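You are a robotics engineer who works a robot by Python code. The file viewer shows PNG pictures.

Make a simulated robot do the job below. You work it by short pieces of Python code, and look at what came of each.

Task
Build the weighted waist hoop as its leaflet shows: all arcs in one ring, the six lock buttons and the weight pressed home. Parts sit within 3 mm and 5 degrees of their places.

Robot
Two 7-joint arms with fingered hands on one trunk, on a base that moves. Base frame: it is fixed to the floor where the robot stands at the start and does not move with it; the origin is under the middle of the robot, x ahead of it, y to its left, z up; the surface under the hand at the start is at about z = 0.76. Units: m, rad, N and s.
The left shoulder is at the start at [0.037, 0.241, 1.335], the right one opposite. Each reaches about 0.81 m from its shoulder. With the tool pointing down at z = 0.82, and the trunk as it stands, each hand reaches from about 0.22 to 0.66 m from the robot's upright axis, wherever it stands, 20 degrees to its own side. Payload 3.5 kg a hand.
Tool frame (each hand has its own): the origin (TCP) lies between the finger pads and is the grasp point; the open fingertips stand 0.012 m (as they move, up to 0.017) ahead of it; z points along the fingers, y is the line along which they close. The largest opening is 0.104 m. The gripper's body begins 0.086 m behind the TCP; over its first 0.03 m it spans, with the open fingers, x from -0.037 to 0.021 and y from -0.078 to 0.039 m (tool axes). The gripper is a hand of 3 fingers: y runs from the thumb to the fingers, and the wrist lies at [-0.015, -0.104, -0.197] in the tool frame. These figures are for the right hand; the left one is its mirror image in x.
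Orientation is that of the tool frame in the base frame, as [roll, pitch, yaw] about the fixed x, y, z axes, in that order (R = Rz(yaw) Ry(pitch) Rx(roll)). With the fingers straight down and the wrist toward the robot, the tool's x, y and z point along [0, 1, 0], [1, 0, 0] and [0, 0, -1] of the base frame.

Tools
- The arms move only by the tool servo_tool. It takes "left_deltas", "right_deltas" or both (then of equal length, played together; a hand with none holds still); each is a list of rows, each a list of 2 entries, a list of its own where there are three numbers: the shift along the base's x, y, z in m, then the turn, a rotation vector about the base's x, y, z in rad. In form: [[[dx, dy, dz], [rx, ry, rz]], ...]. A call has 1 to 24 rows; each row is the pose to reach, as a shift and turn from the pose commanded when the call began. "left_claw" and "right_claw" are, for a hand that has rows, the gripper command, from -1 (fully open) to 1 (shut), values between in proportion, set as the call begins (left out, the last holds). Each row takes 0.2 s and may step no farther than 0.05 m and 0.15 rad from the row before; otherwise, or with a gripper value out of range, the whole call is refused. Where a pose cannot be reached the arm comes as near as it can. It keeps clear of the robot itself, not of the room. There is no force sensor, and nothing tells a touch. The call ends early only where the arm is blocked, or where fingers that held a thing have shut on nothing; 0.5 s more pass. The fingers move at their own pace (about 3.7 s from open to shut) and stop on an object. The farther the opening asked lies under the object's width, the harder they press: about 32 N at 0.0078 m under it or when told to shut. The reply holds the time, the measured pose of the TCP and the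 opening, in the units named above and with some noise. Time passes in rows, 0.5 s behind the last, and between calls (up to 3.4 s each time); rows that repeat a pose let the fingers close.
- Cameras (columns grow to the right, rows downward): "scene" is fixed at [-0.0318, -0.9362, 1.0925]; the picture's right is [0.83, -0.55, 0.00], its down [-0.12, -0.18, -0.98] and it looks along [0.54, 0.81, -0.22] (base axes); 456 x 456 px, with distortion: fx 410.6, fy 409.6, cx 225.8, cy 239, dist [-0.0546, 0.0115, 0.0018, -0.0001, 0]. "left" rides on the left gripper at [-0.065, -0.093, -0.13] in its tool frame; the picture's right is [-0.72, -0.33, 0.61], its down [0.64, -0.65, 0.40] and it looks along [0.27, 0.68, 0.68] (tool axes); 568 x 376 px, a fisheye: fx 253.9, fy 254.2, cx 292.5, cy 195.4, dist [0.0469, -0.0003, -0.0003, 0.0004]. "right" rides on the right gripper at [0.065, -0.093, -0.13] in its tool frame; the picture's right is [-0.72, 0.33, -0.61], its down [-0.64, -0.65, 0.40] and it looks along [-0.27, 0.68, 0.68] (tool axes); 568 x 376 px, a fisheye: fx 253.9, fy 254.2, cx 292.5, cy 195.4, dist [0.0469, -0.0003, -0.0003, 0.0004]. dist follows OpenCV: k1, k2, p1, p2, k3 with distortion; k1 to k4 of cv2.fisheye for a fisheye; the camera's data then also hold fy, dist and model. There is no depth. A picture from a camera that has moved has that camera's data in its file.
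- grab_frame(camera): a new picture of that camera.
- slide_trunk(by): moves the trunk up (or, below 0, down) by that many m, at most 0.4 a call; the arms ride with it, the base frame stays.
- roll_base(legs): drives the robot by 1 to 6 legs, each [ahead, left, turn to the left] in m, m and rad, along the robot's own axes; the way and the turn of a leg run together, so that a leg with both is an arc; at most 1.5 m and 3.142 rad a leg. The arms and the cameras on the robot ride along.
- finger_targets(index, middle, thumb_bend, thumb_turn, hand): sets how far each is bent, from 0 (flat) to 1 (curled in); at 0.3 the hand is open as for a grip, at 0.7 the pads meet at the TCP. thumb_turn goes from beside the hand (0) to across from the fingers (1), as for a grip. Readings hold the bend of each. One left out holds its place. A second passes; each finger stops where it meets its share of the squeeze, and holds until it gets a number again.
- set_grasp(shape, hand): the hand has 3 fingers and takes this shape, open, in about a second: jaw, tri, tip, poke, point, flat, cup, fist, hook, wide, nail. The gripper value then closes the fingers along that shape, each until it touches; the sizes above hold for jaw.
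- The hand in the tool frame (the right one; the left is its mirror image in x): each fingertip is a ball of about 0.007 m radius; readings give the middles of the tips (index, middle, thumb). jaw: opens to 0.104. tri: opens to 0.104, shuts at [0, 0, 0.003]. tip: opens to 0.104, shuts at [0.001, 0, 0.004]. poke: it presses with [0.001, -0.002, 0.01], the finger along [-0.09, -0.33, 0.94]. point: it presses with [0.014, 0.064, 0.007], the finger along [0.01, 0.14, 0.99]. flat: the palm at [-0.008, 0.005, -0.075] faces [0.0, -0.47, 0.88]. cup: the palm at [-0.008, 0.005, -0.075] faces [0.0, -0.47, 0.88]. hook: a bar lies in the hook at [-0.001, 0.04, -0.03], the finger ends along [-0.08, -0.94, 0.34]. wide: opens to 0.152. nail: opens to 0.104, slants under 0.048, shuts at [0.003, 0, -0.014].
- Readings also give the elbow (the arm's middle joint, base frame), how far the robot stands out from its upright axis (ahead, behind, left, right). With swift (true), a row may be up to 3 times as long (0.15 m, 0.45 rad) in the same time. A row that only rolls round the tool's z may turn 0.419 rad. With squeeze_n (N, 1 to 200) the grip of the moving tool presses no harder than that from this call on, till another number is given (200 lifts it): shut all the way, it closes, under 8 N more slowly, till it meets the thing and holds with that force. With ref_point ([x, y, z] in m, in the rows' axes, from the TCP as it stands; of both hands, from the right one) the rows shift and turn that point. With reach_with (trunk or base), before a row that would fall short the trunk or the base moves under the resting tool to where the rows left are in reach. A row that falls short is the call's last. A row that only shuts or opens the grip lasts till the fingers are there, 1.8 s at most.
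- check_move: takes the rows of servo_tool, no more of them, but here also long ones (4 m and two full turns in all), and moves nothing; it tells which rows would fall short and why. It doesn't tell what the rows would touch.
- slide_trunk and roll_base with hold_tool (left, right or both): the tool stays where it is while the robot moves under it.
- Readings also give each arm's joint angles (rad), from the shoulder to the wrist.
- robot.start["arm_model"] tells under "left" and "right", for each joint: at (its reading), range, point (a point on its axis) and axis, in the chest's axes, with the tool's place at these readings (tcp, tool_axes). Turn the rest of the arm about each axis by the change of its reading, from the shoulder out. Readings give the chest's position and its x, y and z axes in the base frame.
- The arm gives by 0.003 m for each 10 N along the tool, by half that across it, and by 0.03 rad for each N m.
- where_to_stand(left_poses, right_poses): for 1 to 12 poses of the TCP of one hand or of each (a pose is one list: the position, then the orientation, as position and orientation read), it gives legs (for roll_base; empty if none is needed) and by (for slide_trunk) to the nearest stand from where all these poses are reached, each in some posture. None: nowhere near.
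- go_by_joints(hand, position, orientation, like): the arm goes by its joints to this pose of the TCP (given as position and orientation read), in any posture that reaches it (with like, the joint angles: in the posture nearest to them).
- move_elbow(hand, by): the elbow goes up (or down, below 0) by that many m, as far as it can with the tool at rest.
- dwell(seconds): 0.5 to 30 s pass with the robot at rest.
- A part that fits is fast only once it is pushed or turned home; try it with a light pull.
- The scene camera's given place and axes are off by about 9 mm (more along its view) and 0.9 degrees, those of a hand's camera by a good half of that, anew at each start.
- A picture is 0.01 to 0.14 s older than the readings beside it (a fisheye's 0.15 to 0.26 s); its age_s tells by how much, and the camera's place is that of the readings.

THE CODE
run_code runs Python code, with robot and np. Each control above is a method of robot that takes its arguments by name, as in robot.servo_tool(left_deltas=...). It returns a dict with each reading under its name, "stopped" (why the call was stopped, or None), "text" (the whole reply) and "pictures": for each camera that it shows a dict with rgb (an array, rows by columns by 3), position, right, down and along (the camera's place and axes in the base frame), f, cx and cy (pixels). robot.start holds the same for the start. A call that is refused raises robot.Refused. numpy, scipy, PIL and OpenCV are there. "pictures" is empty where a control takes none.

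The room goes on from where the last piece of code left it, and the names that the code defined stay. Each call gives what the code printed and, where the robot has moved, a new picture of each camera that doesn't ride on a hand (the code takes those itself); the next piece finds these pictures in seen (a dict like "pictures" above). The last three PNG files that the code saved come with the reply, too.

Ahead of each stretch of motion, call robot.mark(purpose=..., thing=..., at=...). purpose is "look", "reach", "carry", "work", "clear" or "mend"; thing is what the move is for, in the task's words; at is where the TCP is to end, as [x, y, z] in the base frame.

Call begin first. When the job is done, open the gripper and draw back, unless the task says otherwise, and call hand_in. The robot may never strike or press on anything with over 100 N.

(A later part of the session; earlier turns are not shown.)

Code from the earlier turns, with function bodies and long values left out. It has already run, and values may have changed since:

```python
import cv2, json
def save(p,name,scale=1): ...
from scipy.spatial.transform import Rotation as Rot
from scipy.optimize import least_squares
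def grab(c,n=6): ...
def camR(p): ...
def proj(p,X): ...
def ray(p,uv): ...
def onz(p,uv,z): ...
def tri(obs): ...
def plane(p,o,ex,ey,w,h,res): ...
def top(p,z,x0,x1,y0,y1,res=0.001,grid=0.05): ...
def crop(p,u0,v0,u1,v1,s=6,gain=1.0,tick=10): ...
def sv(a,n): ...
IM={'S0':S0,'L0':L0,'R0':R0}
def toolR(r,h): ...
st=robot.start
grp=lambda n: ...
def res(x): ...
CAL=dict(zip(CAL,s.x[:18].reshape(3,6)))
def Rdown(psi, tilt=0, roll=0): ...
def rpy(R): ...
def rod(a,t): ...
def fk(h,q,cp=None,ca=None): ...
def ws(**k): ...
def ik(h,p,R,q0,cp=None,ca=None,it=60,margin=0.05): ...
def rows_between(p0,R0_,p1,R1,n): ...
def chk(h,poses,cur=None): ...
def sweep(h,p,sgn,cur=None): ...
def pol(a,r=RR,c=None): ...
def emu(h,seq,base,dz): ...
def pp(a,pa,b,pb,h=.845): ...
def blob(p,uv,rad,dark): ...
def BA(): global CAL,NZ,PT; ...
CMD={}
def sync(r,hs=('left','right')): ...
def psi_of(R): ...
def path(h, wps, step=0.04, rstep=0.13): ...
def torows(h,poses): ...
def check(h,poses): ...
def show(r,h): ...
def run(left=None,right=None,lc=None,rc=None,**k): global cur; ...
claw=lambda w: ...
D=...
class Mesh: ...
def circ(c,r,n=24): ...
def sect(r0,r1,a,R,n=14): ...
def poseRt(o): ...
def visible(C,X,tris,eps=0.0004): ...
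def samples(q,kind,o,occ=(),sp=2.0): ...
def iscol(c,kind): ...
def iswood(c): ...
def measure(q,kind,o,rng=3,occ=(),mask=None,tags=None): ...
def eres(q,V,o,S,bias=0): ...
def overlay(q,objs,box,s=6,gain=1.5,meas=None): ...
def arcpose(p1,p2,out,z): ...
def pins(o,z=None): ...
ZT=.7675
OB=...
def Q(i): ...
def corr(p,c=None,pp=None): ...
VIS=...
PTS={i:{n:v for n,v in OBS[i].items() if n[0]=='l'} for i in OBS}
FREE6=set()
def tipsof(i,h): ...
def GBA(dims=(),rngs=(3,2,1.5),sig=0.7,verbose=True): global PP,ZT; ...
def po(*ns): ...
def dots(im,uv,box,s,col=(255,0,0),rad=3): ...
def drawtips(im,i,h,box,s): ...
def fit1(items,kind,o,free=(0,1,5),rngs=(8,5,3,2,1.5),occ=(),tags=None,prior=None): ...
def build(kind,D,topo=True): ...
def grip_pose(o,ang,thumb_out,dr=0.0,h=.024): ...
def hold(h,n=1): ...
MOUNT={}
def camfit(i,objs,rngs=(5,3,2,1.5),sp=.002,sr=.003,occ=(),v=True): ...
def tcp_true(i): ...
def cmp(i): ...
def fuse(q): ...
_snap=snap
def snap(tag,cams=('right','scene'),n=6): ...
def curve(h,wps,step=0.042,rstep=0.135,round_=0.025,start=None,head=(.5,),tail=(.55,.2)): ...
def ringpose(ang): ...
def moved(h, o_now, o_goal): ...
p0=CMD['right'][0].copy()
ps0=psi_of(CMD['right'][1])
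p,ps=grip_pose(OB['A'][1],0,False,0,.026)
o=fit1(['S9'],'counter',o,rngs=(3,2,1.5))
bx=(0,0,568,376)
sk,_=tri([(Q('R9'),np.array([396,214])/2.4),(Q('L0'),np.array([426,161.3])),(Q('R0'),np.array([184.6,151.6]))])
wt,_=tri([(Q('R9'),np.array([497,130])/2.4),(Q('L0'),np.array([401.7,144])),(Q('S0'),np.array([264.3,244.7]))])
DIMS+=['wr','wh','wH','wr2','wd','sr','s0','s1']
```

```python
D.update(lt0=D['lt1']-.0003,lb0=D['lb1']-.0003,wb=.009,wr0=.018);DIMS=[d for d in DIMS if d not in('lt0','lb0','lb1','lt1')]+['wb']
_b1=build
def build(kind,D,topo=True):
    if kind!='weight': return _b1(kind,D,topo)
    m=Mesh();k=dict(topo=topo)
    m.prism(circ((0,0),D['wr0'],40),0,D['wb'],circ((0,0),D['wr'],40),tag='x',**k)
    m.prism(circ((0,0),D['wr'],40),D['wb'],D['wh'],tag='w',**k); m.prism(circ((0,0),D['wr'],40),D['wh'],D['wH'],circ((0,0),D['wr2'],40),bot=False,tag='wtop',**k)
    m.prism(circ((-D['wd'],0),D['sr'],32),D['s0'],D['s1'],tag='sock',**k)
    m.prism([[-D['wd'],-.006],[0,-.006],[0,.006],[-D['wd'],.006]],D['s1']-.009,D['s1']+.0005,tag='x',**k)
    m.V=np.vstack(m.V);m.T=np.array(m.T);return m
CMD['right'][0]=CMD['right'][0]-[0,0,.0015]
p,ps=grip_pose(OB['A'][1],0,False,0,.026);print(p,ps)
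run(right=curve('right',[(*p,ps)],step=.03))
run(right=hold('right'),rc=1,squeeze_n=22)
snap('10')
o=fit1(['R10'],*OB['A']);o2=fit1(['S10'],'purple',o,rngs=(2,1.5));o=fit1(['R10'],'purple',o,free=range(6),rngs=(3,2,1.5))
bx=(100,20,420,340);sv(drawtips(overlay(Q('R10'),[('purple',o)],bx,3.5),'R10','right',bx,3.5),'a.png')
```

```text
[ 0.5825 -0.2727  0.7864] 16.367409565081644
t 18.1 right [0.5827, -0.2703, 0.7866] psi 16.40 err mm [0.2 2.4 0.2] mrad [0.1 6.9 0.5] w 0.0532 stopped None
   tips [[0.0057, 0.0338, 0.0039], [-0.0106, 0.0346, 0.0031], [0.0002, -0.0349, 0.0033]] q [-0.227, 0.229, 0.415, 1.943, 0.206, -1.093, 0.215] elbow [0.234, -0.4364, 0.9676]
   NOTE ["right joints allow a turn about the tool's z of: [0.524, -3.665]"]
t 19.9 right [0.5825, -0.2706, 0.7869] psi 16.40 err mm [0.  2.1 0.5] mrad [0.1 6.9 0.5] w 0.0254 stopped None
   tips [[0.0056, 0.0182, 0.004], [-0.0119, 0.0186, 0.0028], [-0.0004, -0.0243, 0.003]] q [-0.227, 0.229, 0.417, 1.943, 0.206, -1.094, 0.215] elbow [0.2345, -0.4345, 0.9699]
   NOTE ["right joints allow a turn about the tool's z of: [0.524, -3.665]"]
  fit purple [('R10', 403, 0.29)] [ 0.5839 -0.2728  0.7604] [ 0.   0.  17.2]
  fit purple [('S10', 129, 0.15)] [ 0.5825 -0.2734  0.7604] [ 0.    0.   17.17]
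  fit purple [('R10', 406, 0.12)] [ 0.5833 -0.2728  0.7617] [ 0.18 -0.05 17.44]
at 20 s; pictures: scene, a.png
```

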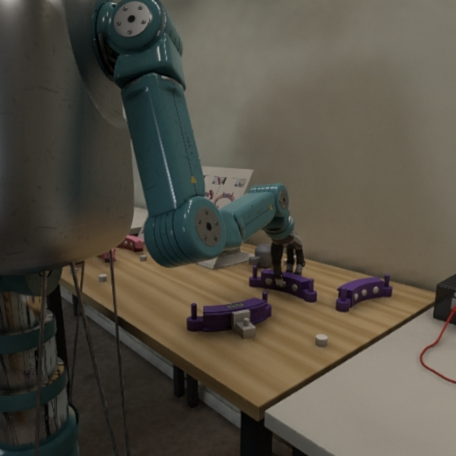

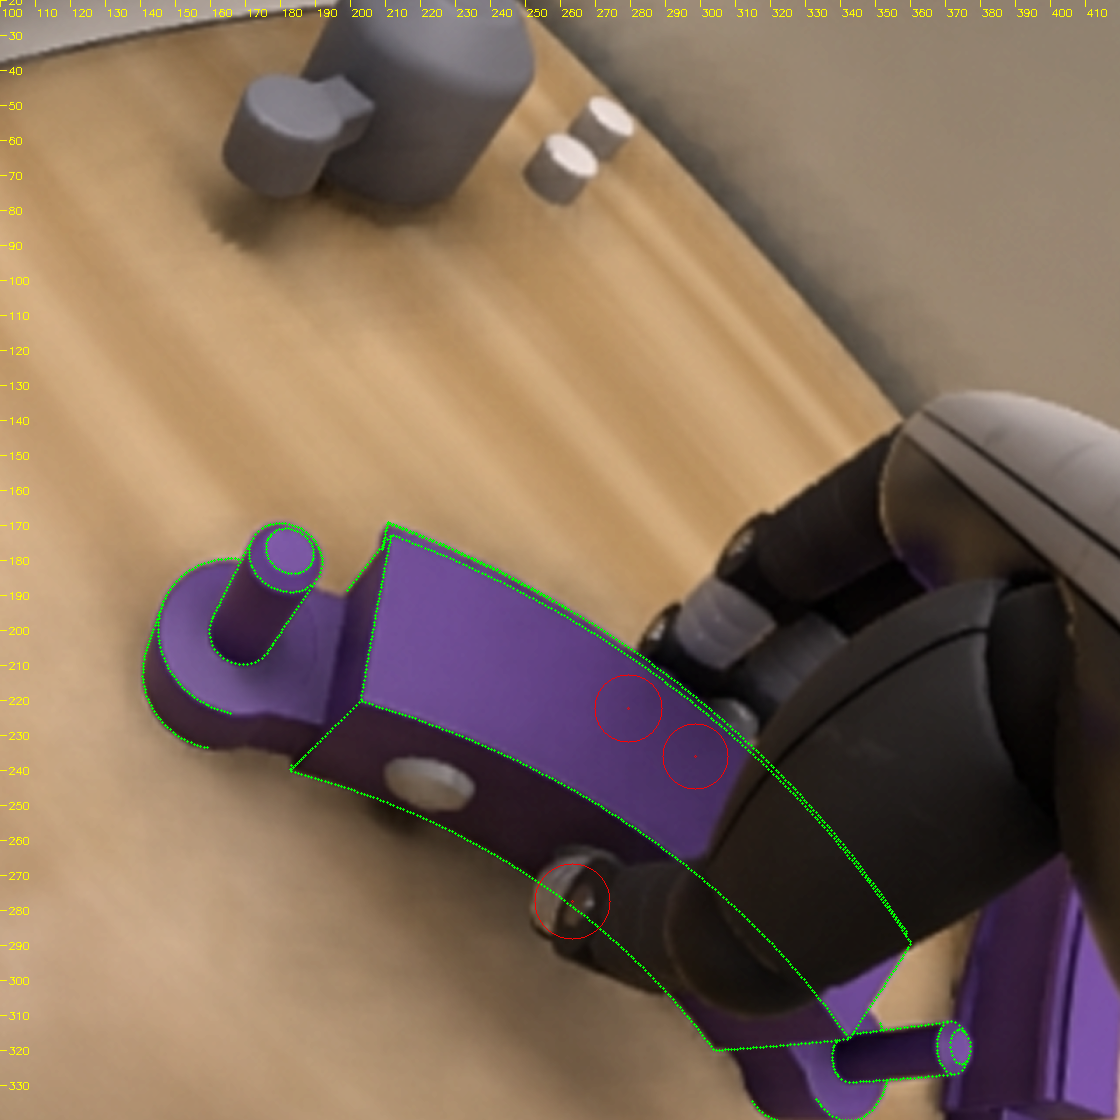

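```python
def T_of(p,R): T=np.eye(4);T[:3,:3]=R;T[:3,3]=p;return T
def T_o(o): R,t=poseRt(o);return T_of(t,R)
def o_T(T): return np.r_[T[:3,3],Rot.from_matrix(T[:3,:3]).as_euler('xyz')]
def inhand(i,o): return np.linalg.inv(T_of(*tcp_true(i)))@T_o(o)
def w6(T,near=None):
    R=T[:3,:3];e=Rot.from_matrix(R@Rdown(0).T).as_euler('xyz',degrees=True);ps=e[2]
    if near is not None: ps+=360*np.round((near-ps)/360)
    return np.r_[T[:3,3],ps,-e[1],e[0]]
def now6(h,near=None): return w6(T_of(*CMD[h]),near)
def up(w,dz): return np.array(w)+np.r_[0,0,dz,np.zeros(len(w)-3)]
def centre(o): return (T_o(o)@[-D['R'],0,0,1])[:2]
D['R']=.15;DIMS.remove('R')
OB['A10']=('purple',o);VIS['R10']=['A10','B','W','b2','b3'];VIS['S10']=['A10','C1']
VIS['R8']=['C1','b4','b5','b6','P1','P2','P3']
OB['A10'][1][2:5]=[ZT,0,0]
GBA(DIMS,(3,2,1.5),verbose=False);print(ZT);po('A10','C1');cmp('R10');cmp('R8')
RC=centre(OB['C1'][1]);A0=np.degrees(OB['C1'][1][5]);print(RC,A0)
G_=inhand('R10',OB['A10'][1]);w=w6(T_o(ringpose(A0+120))@np.linalg.inv(G_));print(w,now6('right'))
w[4:]=0
robot.mark(purpose='carry',thing='purple arc',at=list(map(float,w[:3])))
run(right=curve('right',[up(now6('right'),.018),up(w,.018),up(w,.0012)],step=.035,round_=.012))
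snap('11')
camfit('R11',[OB[k] for k in['W','b2','b3','B']]);cmp('R11')
o=fit1(['R11'],'purple',ringpose(A0+120),free=range(6));o2=fit1(['S11'],'purple',o,rngs=(2,1.5));print(ringpose(A0+120),A0+120)
bx=(0,0,568,376);sv(overlay(Q('R11'),[('purple',o)]+[OB[k] for k in['W','b2','b3','B']],bx,2.4),'a.png')
bx=(165,235,335,355);sv(overlay(Q('S11'),[('purple',o),OB['C1']],bx,7),'b.png')
```

```text
0.760423371615233
A10 [ 0.583  -0.2731  0.7604] [ 0.    0.   17.34]
C1 [ 0.3742 -0.3654  0.7604] [  0.     0.   -98.84]
   R10 true-read [-0.4 -0.6 -1.1] [ 0.8 -1.2 -0.4] true-cmd [-0.4  1.5 -0.7] [0.8 5.7 0.2]
   R8 true-read [-1.3  0.2 -0.3] [ 0.2 -0.1  0.1] true-cmd [-0.5  0.2 -1. ] [-1.5  0.7  4.6]
[ 0.3972 -0.2172] -98.83645137189558
[ 0.5362 -0.1612  0.7858 20.2013 -0.3004  0.1387] [ 0.5825 -0.2727  0.7864 16.3674 -0.      0.    ]
t 21.5 right [0.5382, -0.16, 0.7878] psi 19.95 err mm [2.  1.2 0.8] mrad [-1.9  5.3 -4.4] w 0.0243 stopped None
   tips [[0.0056, 0.0182, 0.004], [-0.0105, 0.0186, 0.0038], [-0.0004, -0.0243, 0.003]] q [-0.134, 0.241, 0.044, 1.977, -0.054, -1.183, 0.511] elbow [0.252, -0.4082, 0.963]
   NOTE ["right joints allow a turn about the tool's z of: [0.524, -4.014]"]
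  cam R11 world shift mm [-0.2 -0.2  1.7] turn mrad [-1.7  1.1 -2.3] [(155, 0.12), (21, 0.1), (12, 0.1), (56, 0.09)]
   R11 true-read [-1.2 -0.8  1.6] [-1.   0.7 -0.9] true-cmd [0.8 0.4 2.4] [-2.9  5.9 -5.2]
  fit purple [('R11', 437, 0.11)] [ 0.5384 -0.1622  0.7636] [ 0.4  -1.6  21.69]
  fit purple [('S11', 81, 0.13)] [ 0.5346 -0.1674  0.7636] [ 0.4  -1.6  21.07]
[ 0.5371 -0.1631  0.7604  0.      0.      0.3694] 21.163548628104422
at 21 s; pictures: scene, a.png, b.png
```

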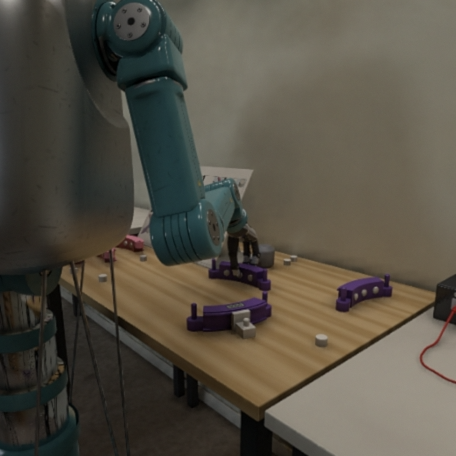

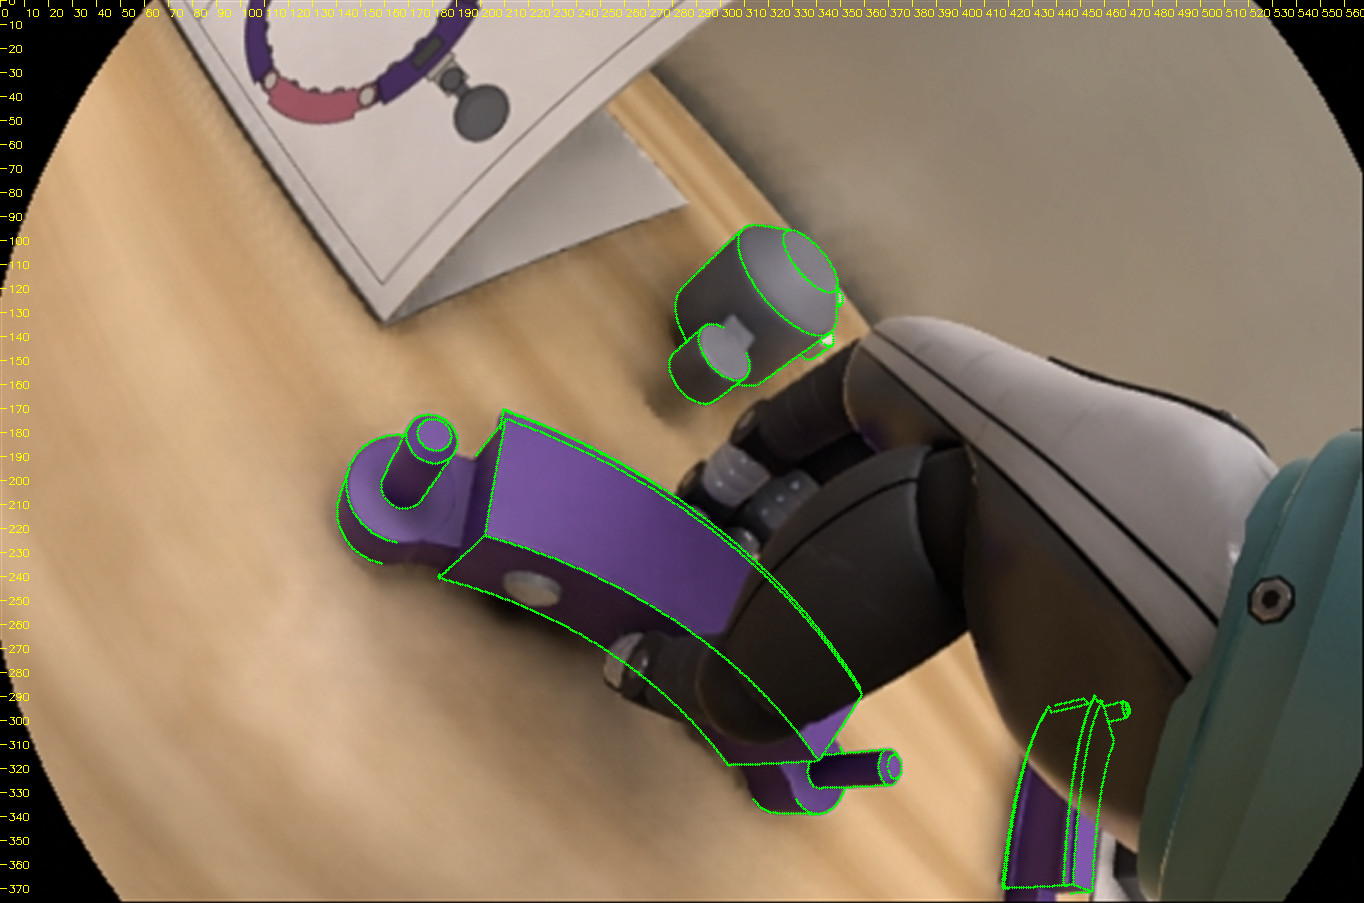

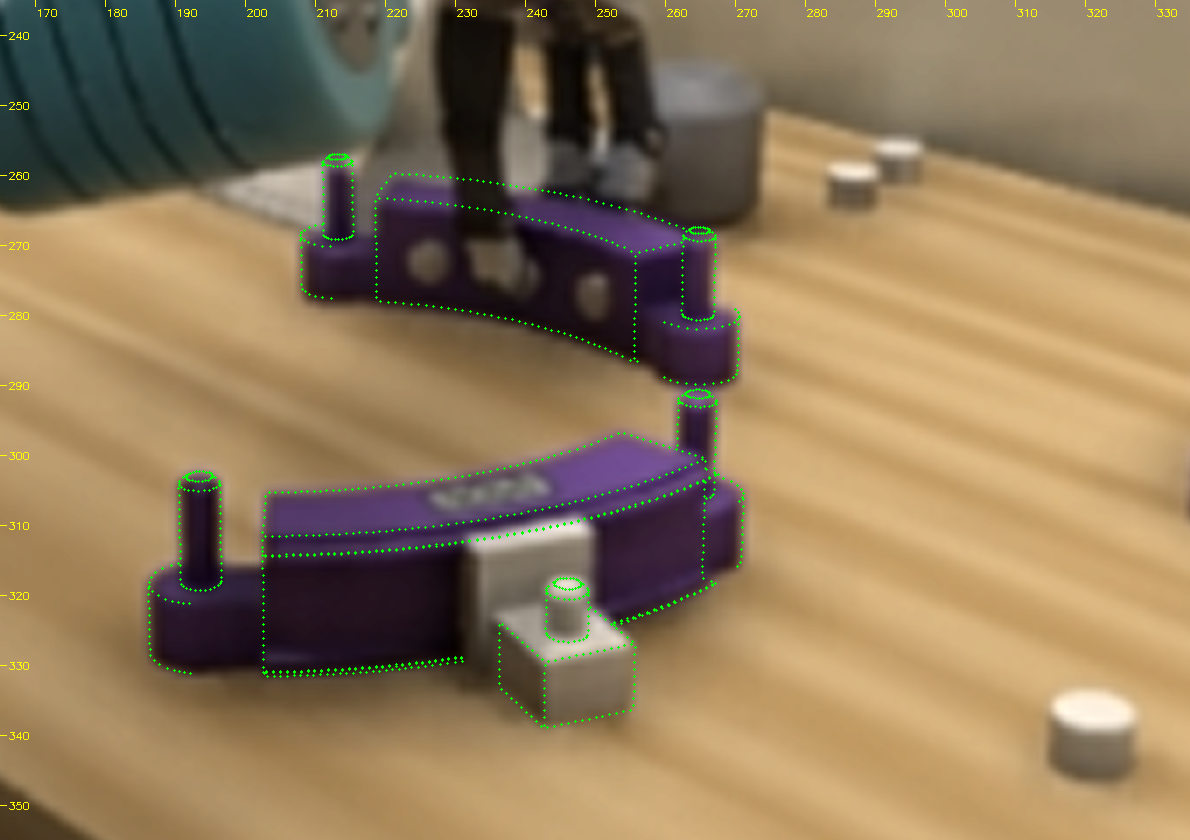

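```python
def nudge(h,d,dpsi=0,n=1,rv=None,**k):
    p,R=CMD[h];rv=np.radians([0,0,dpsi]) if rv is None else np.array(rv)
    return run(**{h:[(p+np.array(d)*1e-3*j/n,Rot.from_rotvec(rv*j/n).as_matrix()@R) for j in range(1,n+1)]},**k)
nudge('right',[-1.3,-.9,-1.3],-.4)
snap('12')
camfit('R12',[OB[k] for k in['W','b2','b3','B']],sp=.001,sr=.0015);cmp('R12')
o=fit1(['R12'],'purple',ringpose(A0+120),free=range(6));o2=fit1(['S12'],'purple',o,rngs=(2,1.5));print(ringpose(A0+120),A0+120)
```

```text
t 22.1 right [0.5363, -0.1615, 0.787] psi 19.89 err mm [1.4 0.6 1.3] mrad [-0.   5.9  1.6] w 0.0244 stopped None
   tips [[0.0056, 0.0182, 0.004], [-0.0105, 0.0186, 0.0038], [-0.0004, -0.0243, 0.003]] q [-0.14, 0.241, 0.045, 1.979, -0.051, -1.182, 0.511] elbow [0.2505, -0.4123, 0.9607]
   NOTE ["right joints allow a turn about the tool's z of: [0.524, -4.014]"]
  cam R12 world shift mm [-0.1 -0.3  0.1] turn mrad [ 0.9  0.2 -0.9] [(158, 0.12), (23, 0.11), (10, 0.07), (54, 0.11)]
   R12 true-read [-0.2 -0.5 -0.6] [-0.5  0.7  0.6] true-cmd [1.2 0.1 0.7] [-0.5  6.7  2.2]
  fit purple [('R12', 444, 0.11)] [ 0.5372 -0.1636  0.7608] [ 0.14 -0.5  21.46]
  fit purple [('S12', 83, 0.11)] [ 0.5367 -0.1636  0.7608] [ 0.14 -0.5  21.37]
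[ 0.5371 -0.1631  0.7604  0.      0.      0.3694] 21.163548628104422
at 22 s; pictures: scene
```

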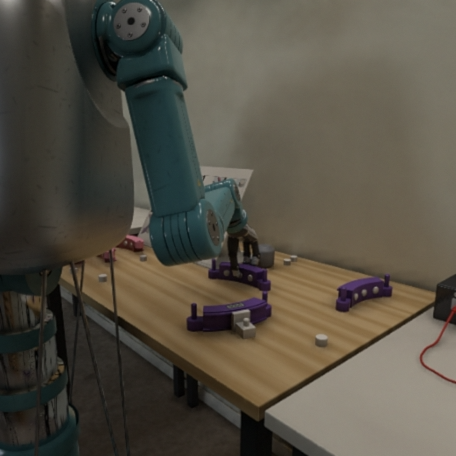

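```python
w0=now6('right')
robot.mark(purpose='clear',thing='purple arc',at=[float(w0[0]),float(w0[1]),.845])
run(right=hold('right'),rc=claw(.052))
snap('13')
camfit('R13',[OB[k] for k in['W','b2','b3','B']],sp=.001,sr=.0015)
o=fit1(['R13'],'purple',ringpose(A0+120));fit1(['S13'],'purple',o,rngs=(2,1.5));OB['A1']=('purple',o)
fit1(['S13'],*OB['B'],rngs=(2,1.5))
p,ps=grip_pose(OB['B'][1],0,False,0,.026);print(p,ps)
robot.mark(purpose='reach',thing='purple arc',at=list(map(float,p)))
run(right=curve('right',[up(w0,.06),(p[0],p[1],.84,ps),(p[0],p[1],.825,ps)],round_=[.02,.012]))
snap('14')
fit1(['S14'],*OB['A1'],rngs=(2,1.5));fit1(['R14'],*OB['B']);fit1(['R14'],*OB['A1'])
bx=(0,0,568,376);sv(drawtips(overlay(Q('R14'),[OB[k] for k in['A1','C1','W','b2','b3','B']],bx,2.4),'R14','right',bx,2.4),'a.png')
```

```text
t 23.6 right [0.535, -0.162, 0.7848] psi 19.89 err mm [ 0.1  0.1 -0.9] mrad [-0.   5.9  1.6] w 0.0521 stopped None
   tips [[0.0055, 0.0329, 0.0043], [-0.0109, 0.0332, 0.0046], [0.0003, -0.0339, 0.003]] q [-0.141, 0.239, 0.045, 1.977, -0.052, -1.178, 0.511] elbow [0.2505, -0.4123, 0.9607]
   NOTE ["right joints allow a turn about the tool's z of: [0.524, -4.014]"]
  cam R13 world shift mm [ 0.4 -0.3  0.3] turn mrad [-0.2  0.1 -0.7] [(162, 0.12), (23, 0.12), (10, 0.06), (49, 0.07)]
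  fit purple [('R13', 463, 0.1)] [ 0.5366 -0.164   0.7604] [ 0.    0.   21.14]
  fit purple [('S13', 82, 0.11)] [ 0.5365 -0.1639  0.7604] [ 0.    0.   21.06]
  fit purple [('S13', 150, 0.1)] [ 0.6787 -0.4038  0.7604] [ 0.    0.   91.22]
[ 0.6785 -0.4039  0.7864] 91.10669044741086
t 26.6 right [0.6804, -0.4031, 0.8252] psi 91.01 err mm [1.9 0.8 0.2] mrad [-3.6  0.9 -1.7] w 0.052 stopped None
   tips [[0.0055, 0.0329, 0.0043], [-0.0109, 0.0332, 0.0046], [0.0003, -0.0339, 0.003]] q [0.091, 1.011, 0.208, 0.855, 1.672, -1.374, -1.672] elbow [0.4255, -0.4991, 1.0978]
   NOTE ["right joints allow a turn about the tool's z of: [4.189, -0.349]"]
  fit purple [('S14', 101, 0.11)] [ 0.5366 -0.1637  0.7604] [ 0.    0.   21.05]
  fit purple [('R14', 452, 0.22)] [ 0.68   -0.4041  0.7604] [ 0.    0.   90.95]
  fit purple [('R14', 218, 0.23)] [ 0.5386 -0.1655  0.7604] [ 0.    0.   21.13]
at 27 s; pictures: scene, a.png
```

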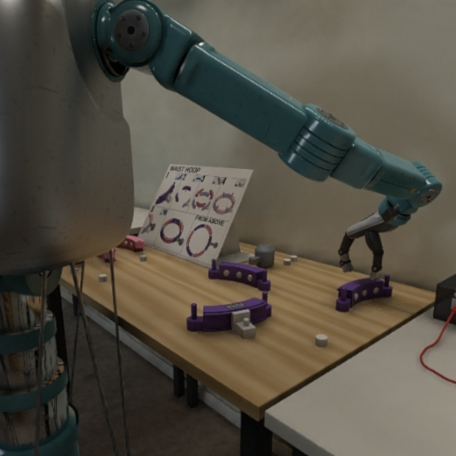

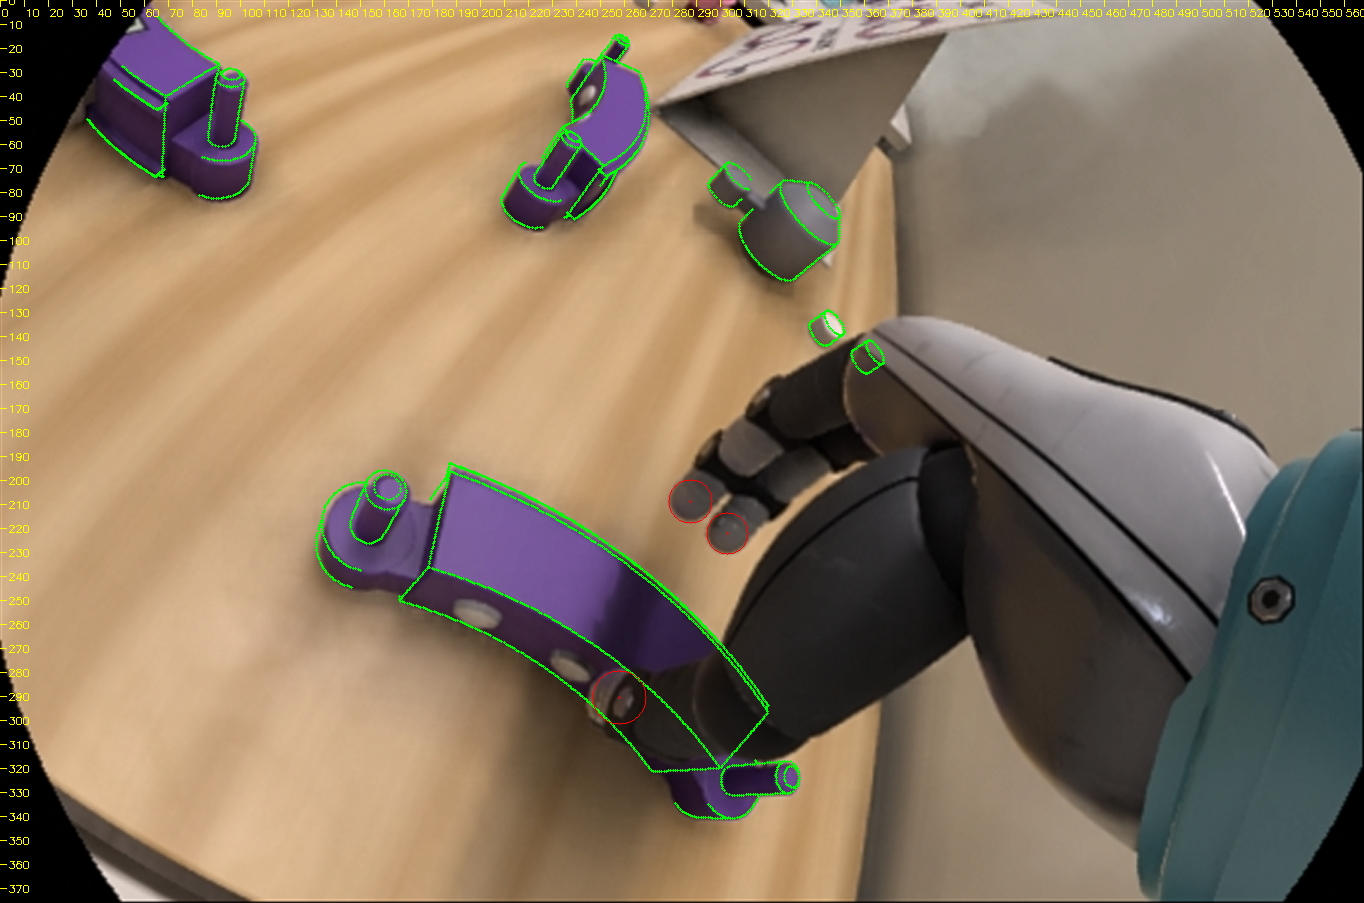

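```python
run(right=curve('right',[(*(p-[.001,.001,0]),ps)],step=.03))
run(right=hold('right'),rc=1,squeeze_n=22)
snap('15')
o=fit1(['R15'],*OB['B']);OB['B15']=('purple',o)
VIS['R13']=['A1','W','b2','b3','B'];VIS['R14']=['A1','C1','W','b2','B'];VIS['S14']=['A1','C1'];VIS['R15']=['A1','C1','W','b2','B15'];VIS['S15']=['B15']
GBA(DIMS,(3,2,1.5),verbose=False);print(ZT,CAL);po('A1','C1','B15');cmp('R14');cmp('R15')
print(np.linalg.norm(pins(OB['A1'][1])[0]-pins(OB['C1'][1])[1]),centre(OB['A1'][1]),centre(OB['C1'][1]))
bx=(0,0,568,376);sv(drawtips(overlay(Q('R15'),[OB[k] for k in['A1','C1','W','b2','b3','B15']],bx,2.4),'R15','right',bx,2.4),'a.png')
```

```text
t 27.6 right [0.6764, -0.4052, 0.787] psi 91.01 err mm [-1.1 -0.3  0.6] mrad [-3.6  2.9 -1.7] w 0.052 stopped None
   tips [[0.0055, 0.0329, 0.0043], [-0.0109, 0.0332, 0.0046], [0.0003, -0.0339, 0.003]] q [0.213, 0.949, 0.14, 0.667, 1.625, -1.356, -1.806] elbow [0.4355, -0.4757, 1.0849]
   NOTE ["right joints allow a turn about the tool's z of: [3.84, -0.175]"]
t 29.6 right [0.6765, -0.4056, 0.7868] psi 91.07 err mm [-1.  -0.7  0.4] mrad [-5.6  0.9 -0.7] w 0.0266 stopped None
   tips [[0.0065, 0.0207, 0.0045], [-0.0109, 0.0206, 0.0041], [-0.0007, -0.0218, 0.003]] q [0.209, 0.951, 0.141, 0.675, 1.623, -1.353, -1.801] elbow [0.4352, -0.477, 1.0891]
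   NOTE ["right joints allow a turn about the tool's z of: [3.84, -0.175]"]
  fit purple [('R15', 439, 0.18)] [ 0.6802 -0.4044  0.7604] [ 0.    0.   90.83]
0.7604597149051093 {'scene': array([ 0.0055,  0.0002, -0.0185, -0.01  , -0.0039, -0.0041]), 'left': array([ 0.0021,  0.0009, -0.0031, -0.0053, -0.0028, -0.0193]), 'right': array([ 0.0053, -0.0006,  0.0033,  0.0004, -0.0013,  0.002 ])}
A1 [ 0.5364 -0.1636  0.7605] [ 0.    0.   21.29]
C1 [ 0.3744 -0.3653  0.7605] [  0.    0.  -98.7]
B15 [ 0.6792 -0.4047  0.7605] [ 0.    0.   90.95]
   R14 true-read [-1.4 -0.3  1.2] [2.4 0.2 1.8] true-cmd [0.5 0.5 1.4] [-1.3  1.1  0.1]
   R15 true-read [-0.2 -0.5 -0. ] [-0.8  0.7 -0.2] true-cmd [-1.1 -1.2  0.3] [-6.4  1.6 -0.9]
0.14885410936481003 [ 0.3966 -0.2181] [ 0.3971 -0.217 ]
at 30 s; pictures: scene, a.png
```

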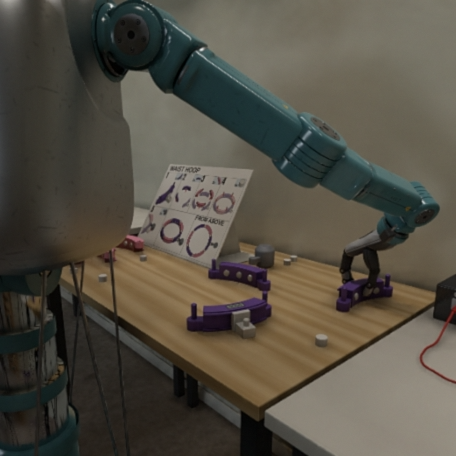

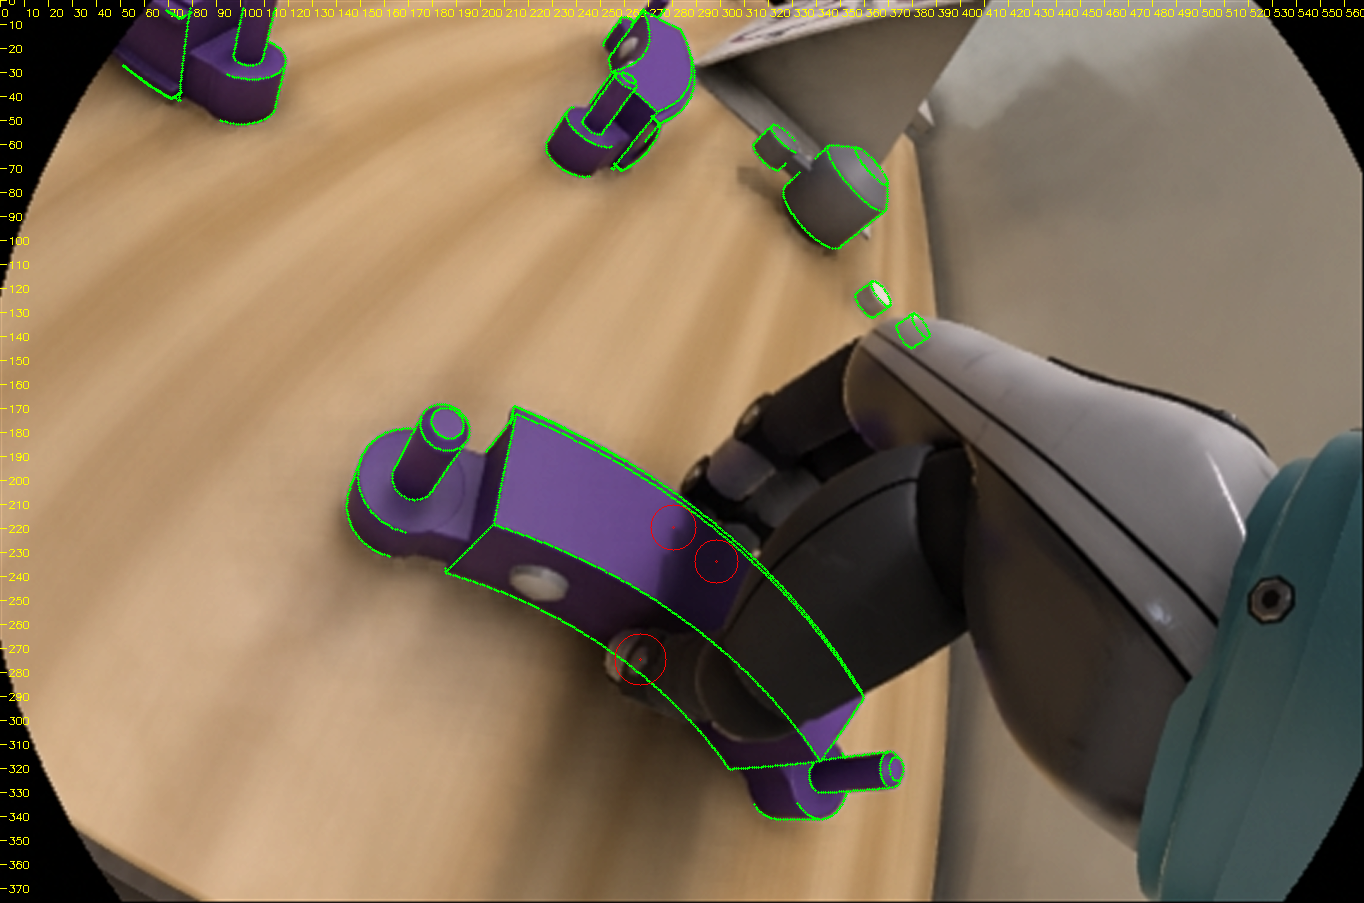

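```python
pA=pins(OB['A1'][1])[1];pC=pins(OB['C1'][1])[0]
RC=(centre(OB['A1'][1])+centre(OB['C1'][1]))/2;A0=np.degrees(OB['C1'][1][5]+OB['A1'][1][5])/2-60
def goalB():
    pA=pins(OB['A1'][1])[1];pC=pins(OB['C1'][1])[0];g=ringpose(A0+240)
    def f(x):
        o=g+[x[0],x[1],0,0,0,x[2]];P_=pins(o);return np.r_[np.linalg.norm(P_[0]-pA)-.15,np.linalg.norm(P_[1]-pC)-.15,.1*(P_-pins(g)).ravel()]
    x=least_squares(f,np.zeros(3),x_scale=1e-3,gtol=1e-14).x;return g+[x[0],x[1],0,0,0,x[2]]
gB=goalB();print(gB,np.degrees(gB[5]))
G_=inhand('R15',OB['B15'][1]);w=w6(T_o(gB)@np.linalg.inv(G_));print(w,now6('right'));w[4:]=0
robot.mark(purpose='carry',thing='purple arc',at=list(map(float,w[:3])))
run(right=curve('right',[up(now6('right'),.068),up(w,.068),up(w,.002)],round_=[.04,.03],tail=(.55,.25,.08)))
snap('16')
camfit('R16',[OB[k] for k in['b5','b6','b4','P1','P2','P3']],sp=.001,sr=.0015);cmp('R16')
o=fit1(['R16'],'purple',gB,free=range(6));o2=fit1(['S16'],'purple',o,rngs=(2,1.5));fit1(['S16'],*OB['A1'],rngs=(2,1.5));fit1(['S16'],*OB['C1'],rngs=(2,1.5))
bx=(0,0,568,376);sv(overlay(Q('R16'),[('purple',o)]+[OB[k] for k in['b5','b6','b4','P1','P2','P3','A1']],bx,2.4),'a.png')
bx=(110,235,280,355);sv(overlay(Q('S16'),[('purple',o),OB['C1'],OB['A1']],bx,7),'b.png')
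```

```text
[ 0.2796 -0.1235  0.7605  0.      0.      2.4648] 141.22112499683942
[  0.2788  -0.1267   0.7868 141.3267  -0.3669   0.0994] [ 0.6775 -0.4049  0.7864 91.1067 -0.      0.    ]
t 33.4 right [0.2792, -0.1279, 0.7874] psi 141.26 err mm [ 0.4 -1.2 -1.4] mrad [-4.3 -3.7 -1.2] w 0.0252 stopped None
   tips [[0.0063, 0.0189, 0.0043], [-0.0109, 0.0206, 0.0041], [0.0002, -0.0225, 0.0032]] q [-0.056, 0.616, -0.529, 2.101, 0.981, -1.279, -1.058] elbow [0.3292, -0.4589, 0.9989]
   NOTE ["right joints allow a turn about the tool's z of: [1.396, -3.316]"]
  cam R16 world shift mm [ 0.2 -0.  -0.4] turn mrad [-0.4 -0.1 -0.1] [(1, 0.44), (4, 0.58), (10, 0.12)]
   R16 true-read [ 0.1 -0.1 -0.1] [-0.   0.1  1.3] true-cmd [ 0.4 -1.3 -1.4] [-4.3 -3.6  0.1]
  fit purple [('R16', 454, 0.11)] [ 0.2801 -0.1247  0.7609] [  0.19  -1.65 141.59]
  fit purple [('S16', 91, 0.13)] [ 0.2796 -0.1244  0.7609] [  0.19  -1.65 141.66]
  fit purple [('S16', 92, 0.13)] [ 0.5363 -0.1635  0.7605] [ 0.    0.   21.15]
  fit counter [('S16', 222, 0.1)] [ 0.3742 -0.3655  0.7605] [  0.     0.   -98.65]
at 33 s; pictures: scene, a.png, b.png
```

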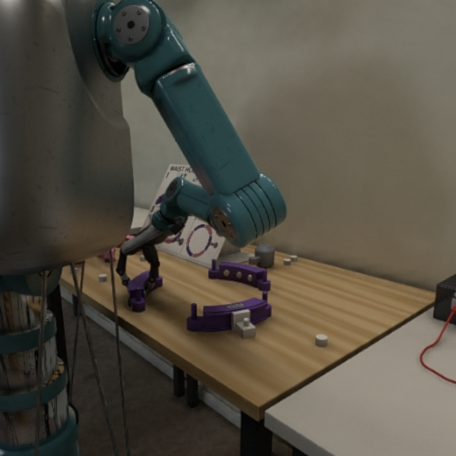

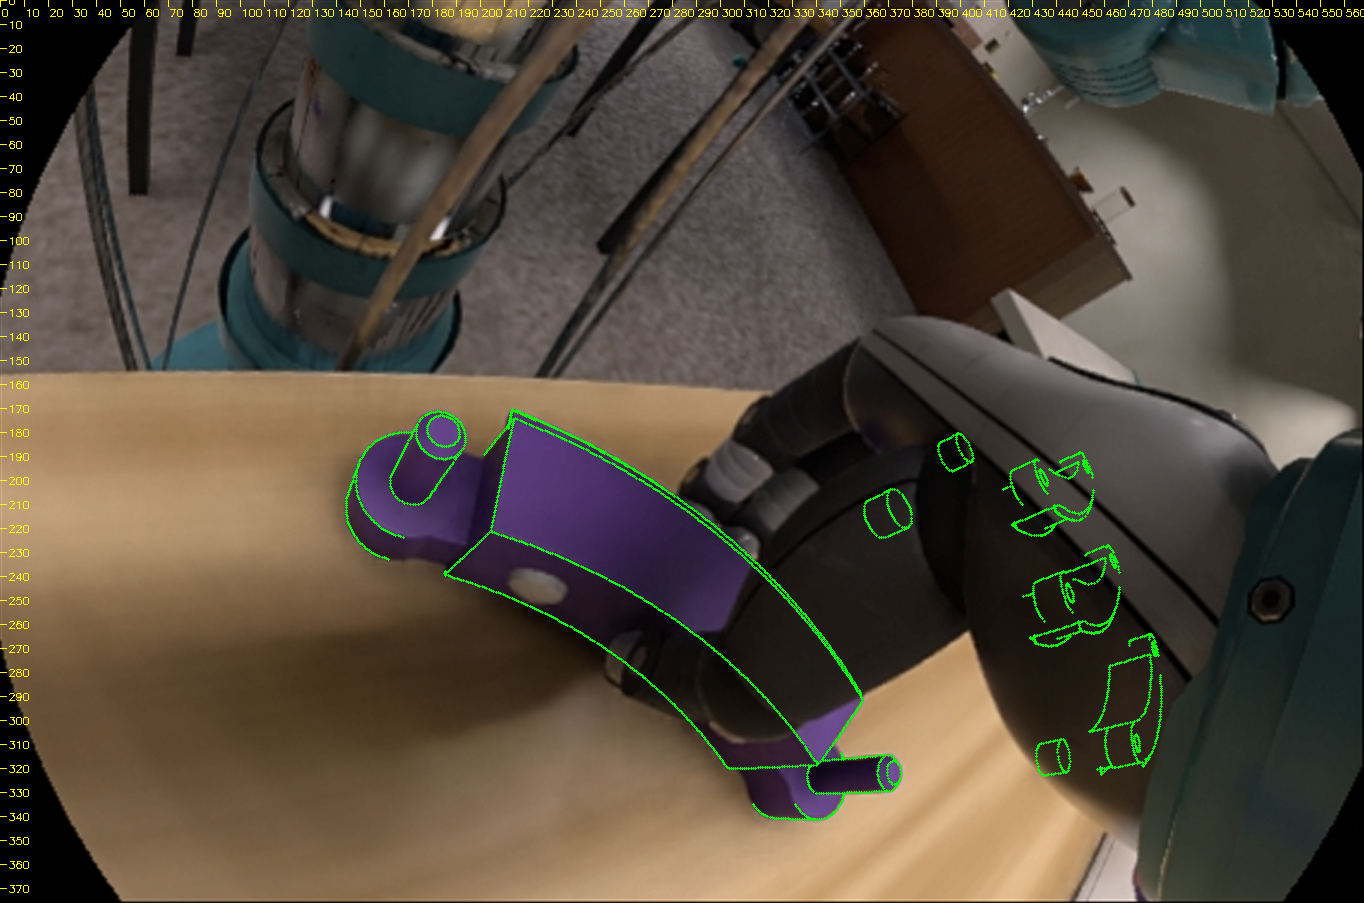

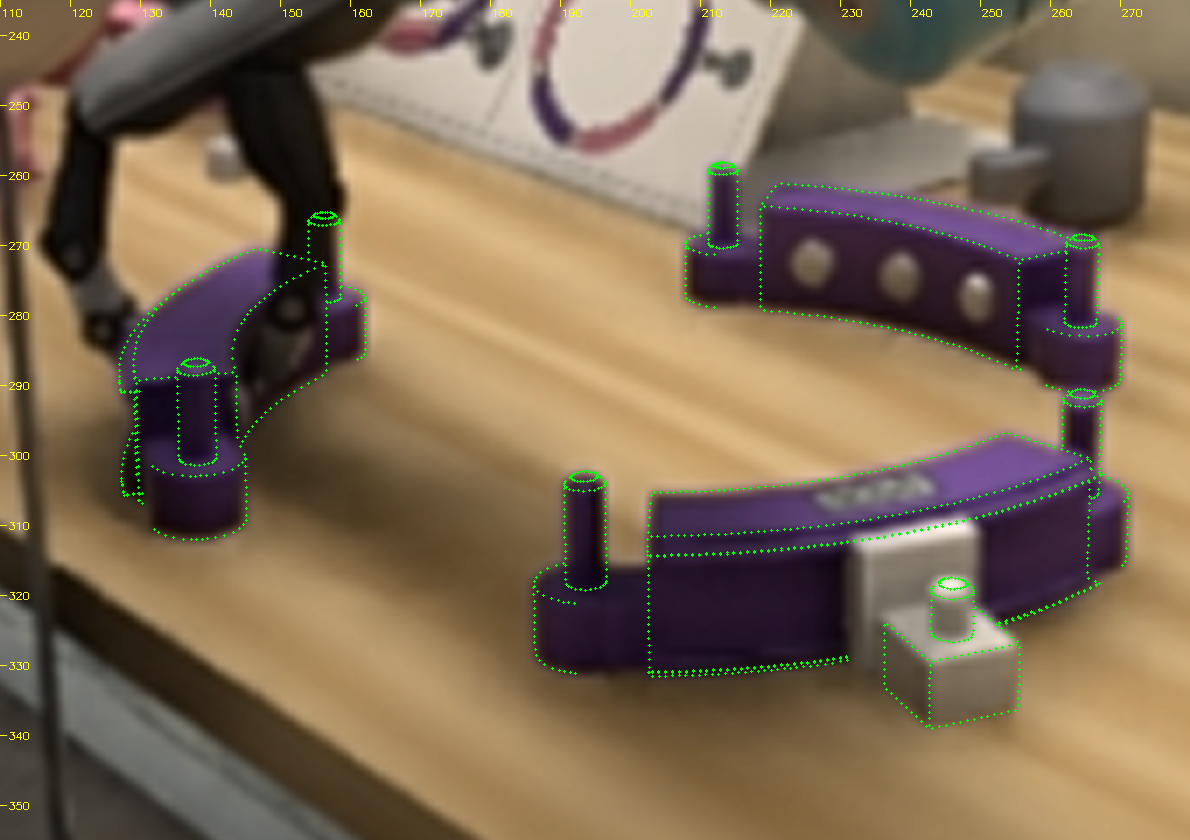

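```python
poly=np.array([(372,129),(400,134),(440,146),(500,166),(530,188),(568,175),(568,376),(470,376),(470,353),(430,330),(408,295),(400,272),(365,294),(330,313),(300,315),(278,321),(242,306),(242,275),(255,258),(295,258),(305,240),(290,230),(276,212),(280,190),(300,170),(320,152)])
HM={}
m=np.zeros((376,568),np.uint8);cv2.fillPoly(m,[poly.astype(np.int32)],1);HM['right']=m>0
pl=poly.copy();pl[:,0]=np.where(pl[:,0]>560,0,580-pl[:,0]);m=np.zeros((376,568),np.uint8);cv2.fillPoly(m,[pl.astype(np.int32)],1);HM['left']=cv2.dilate(m,np.ones((5,11),np.uint8))>0
class MK(dict):
    def get(s,i,d=None): return s[i] if i in s else HM.get(IM[i]['cam'])
MASK=MK()
nudge('right',[-.7,1.3,-.4],-.15)
snap('17')
o=fit1(['R17'],'purple',gB,free=range(6));o2=fit1(['S17'],'purple',o,rngs=(2,1.5));print(gB)
```

```text
t 33.9 right [0.2786, -0.1267, 0.7896] psi 141.26 err mm [ 0.5 -1.3  1.2] mrad [-4.3 -3.7  1.4] w 0.0252 stopped None
   tips [[0.0063, 0.0189, 0.0043], [-0.0109, 0.0206, 0.0041], [0.0002, -0.0225, 0.0032]] q [-0.052, 0.611, -0.532, 2.1, 0.979, -1.283, -1.054] elbow [0.3324, -0.4553, 0.998]
   NOTE ["right joints allow a turn about the tool's z of: [1.396, -3.316]"]
  fit purple [('R17', 428, 0.11)] [ 0.2799 -0.1232  0.7632] [  0.05  -1.41 141.53]
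  fit purple [('S17', 86, 0.21)] [ 0.2774 -0.1288  0.7632] [  0.05  -1.41 141.51]
[ 0.2796 -0.1235  0.7605  0.      0.      2.4648]
at 34 s; pictures: scene
```

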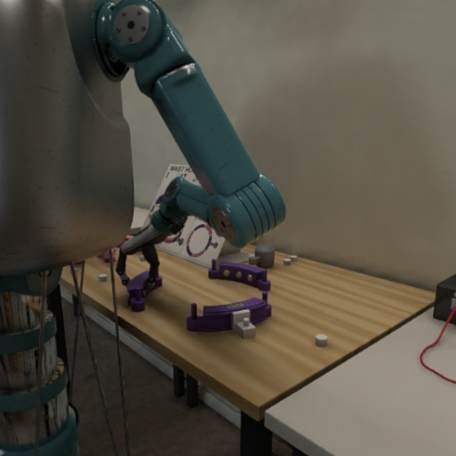

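```python
o[2]=.7608;o2=fit1(['S17'],'purple',o,rngs=(2,1.5))
for k in['R11','R12','R13','R14','R15','R16','R17']:
    q=IM[k];pc,Rc=q['cmd']['right'];Rt=q['raw'][1].T@MOUNT['right'][1]
    print(k,np.round((q['raw'][0]-Rt@MOUNT['right'][0]-pc)*1e3,1),np.round((q['read']['right_position']-pc)*1e3,1))
```

```text
fit purple [('S17', 87, 0.12)] [ 0.2797 -0.1228  0.7608] [  0.05  -1.41 141.47]
R11 [0.5 1.  0.8] [2.  1.2 0.8]
R12 [ 1.2  0.1 -0. ] [1.4 0.6 1.3]
R13 [ 0.8  0.6 -0.5] [ 0.1  0.1 -0.9]
R14 [0.6 0.  0.2] [1.9 0.8 0.2]
R15 [-0.1 -1.3  0.6] [-1.  -0.7  0.4]
R16 [ 0.1 -1.2 -0.6] [ 0.4 -1.2 -1.4]
R17 [ 1.1 -0.8  1.3] [ 0.5 -1.3  1.2]
at 34 s; pictures: none, as the robot has not moved
```

```python
w0=now6('right')
robot.mark(purpose='clear',thing='purple arc',at=[.525,-.126,.885])
run(right=hold('right'),rc=claw(.052))
snap('18')
o=fit1(['R18'],'purple',gB);o=fit1(['S18'],'purple',o,rngs=(2,1.5));OB['B1']=('purple',o)
CMD['left'][0]=np.array([.292,.1564,1.0193])
p,ps=grip_pose(OB['P3'][1],0,False,0,.026);print(p,ps)
robot.mark(purpose='reach',thing='pink arc',at=list(map(float,p)))
run(right=curve('right',[up(w0,.085),(.525,-.126,.885,124)],round_=.035),left=curve('left',[(p[0],p[1],.87,ps),(p[0],p[1],.827,ps)],step=.03,tail=(.55,.25,.08)),lc=claw(.052))
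snap('19',('left','right','scene'))
fit1(['S19'],*OB['B1'],rngs=(2,1.5));fit1(['R19'],*OB['B1']);fit1(['L19'],*OB['P3'])
bx=(0,0,568,376);sv(drawtips(overlay(Q('L19'),[OB[k] for k in['P1','P2','P3','b4','b5','b6']],bx,2.4),'L19','left',bx,2.4),'a.png')
sv(overlay(Q('R19'),[OB[k] for k in['P1','P2','P3','b4','b5','b6','A1','B1']],bx,2.4),'b.png')
```

```text
t 35.3 right [0.2786, -0.1267, 0.7896] psi 141.26 err mm [ 0.5 -1.3  1.2] mrad [-5.8 -2.5  1.4] w 0.0506 stopped None
   tips [[0.0062, 0.0326, 0.0042], [-0.0102, 0.0322, 0.0037], [0.0003, -0.0344, 0.0027]] q [-0.052, 0.611, -0.531, 2.1, 0.981, -1.283, -1.056] elbow [0.3324, -0.4553, 0.998]
   NOTE ["right joints allow a turn about the tool's z of: [1.396, -3.316]"]
  fit purple [('R18', 358, 0.34)] [ 0.2799 -0.1231  0.7605] [  0.     0.   141.08]
  fit purple [('S18', 81, 0.11)] [ 0.2798 -0.1244  0.7605] [  0.     0.   141.32]
[0.232  0.2711 0.7865] 8.925737908258531
t 37.8 left [0.2328, 0.2706, 0.827] psi 9.18 err mm [ 0.8 -0.5  0. ] mrad [0.7 1.7 4.4] w 0.0516 stopped None
   tips [[-0.0058, 0.0327, 0.0039], [0.0118, 0.0334, 0.0032], [-0.0005, -0.0342, 0.0029]] q [0.318, 0.44, -0.368, 1.747, 0.627, -1.154, -0.208] elbow [-0.1281, 0.1581, 0.9879]
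t 37.8 right [0.5259, -0.1245, 0.8841] psi 124.18 err mm [ 0.9  1.5 -0.9] mrad [-4.9 -0.9  3.2] w 0.0507 stopped None
   tips [[0.0062, 0.0326, 0.0042], [-0.0102, 0.0322, 0.0037], [0.0003, -0.0344, 0.0027]] q [0.34, 0.771, -0.194, 1.691, 1.395, -1.499, -1.131] elbow [0.428, -0.424, 1.0467]
   NOTE ["left joints allow a turn about the tool's z of: [2.793, -1.396]", "right joints allow a turn about the tool's z of: [2.967, -2.443]"]
  fit purple [('S19', 127, 0.15)] [ 0.2797 -0.1244  0.7605] [  0.     0.   141.53]
  fit purple [('R19', 320, 0.12)] [ 0.2803 -0.1226  0.7605] [  0.     0.   141.55]
  fit pink [('L19', 233, 0.16)] [0.233  0.2724 0.7605] [0.   0.   8.98]
at 38 s; pictures: scene, a.png, b.png
```

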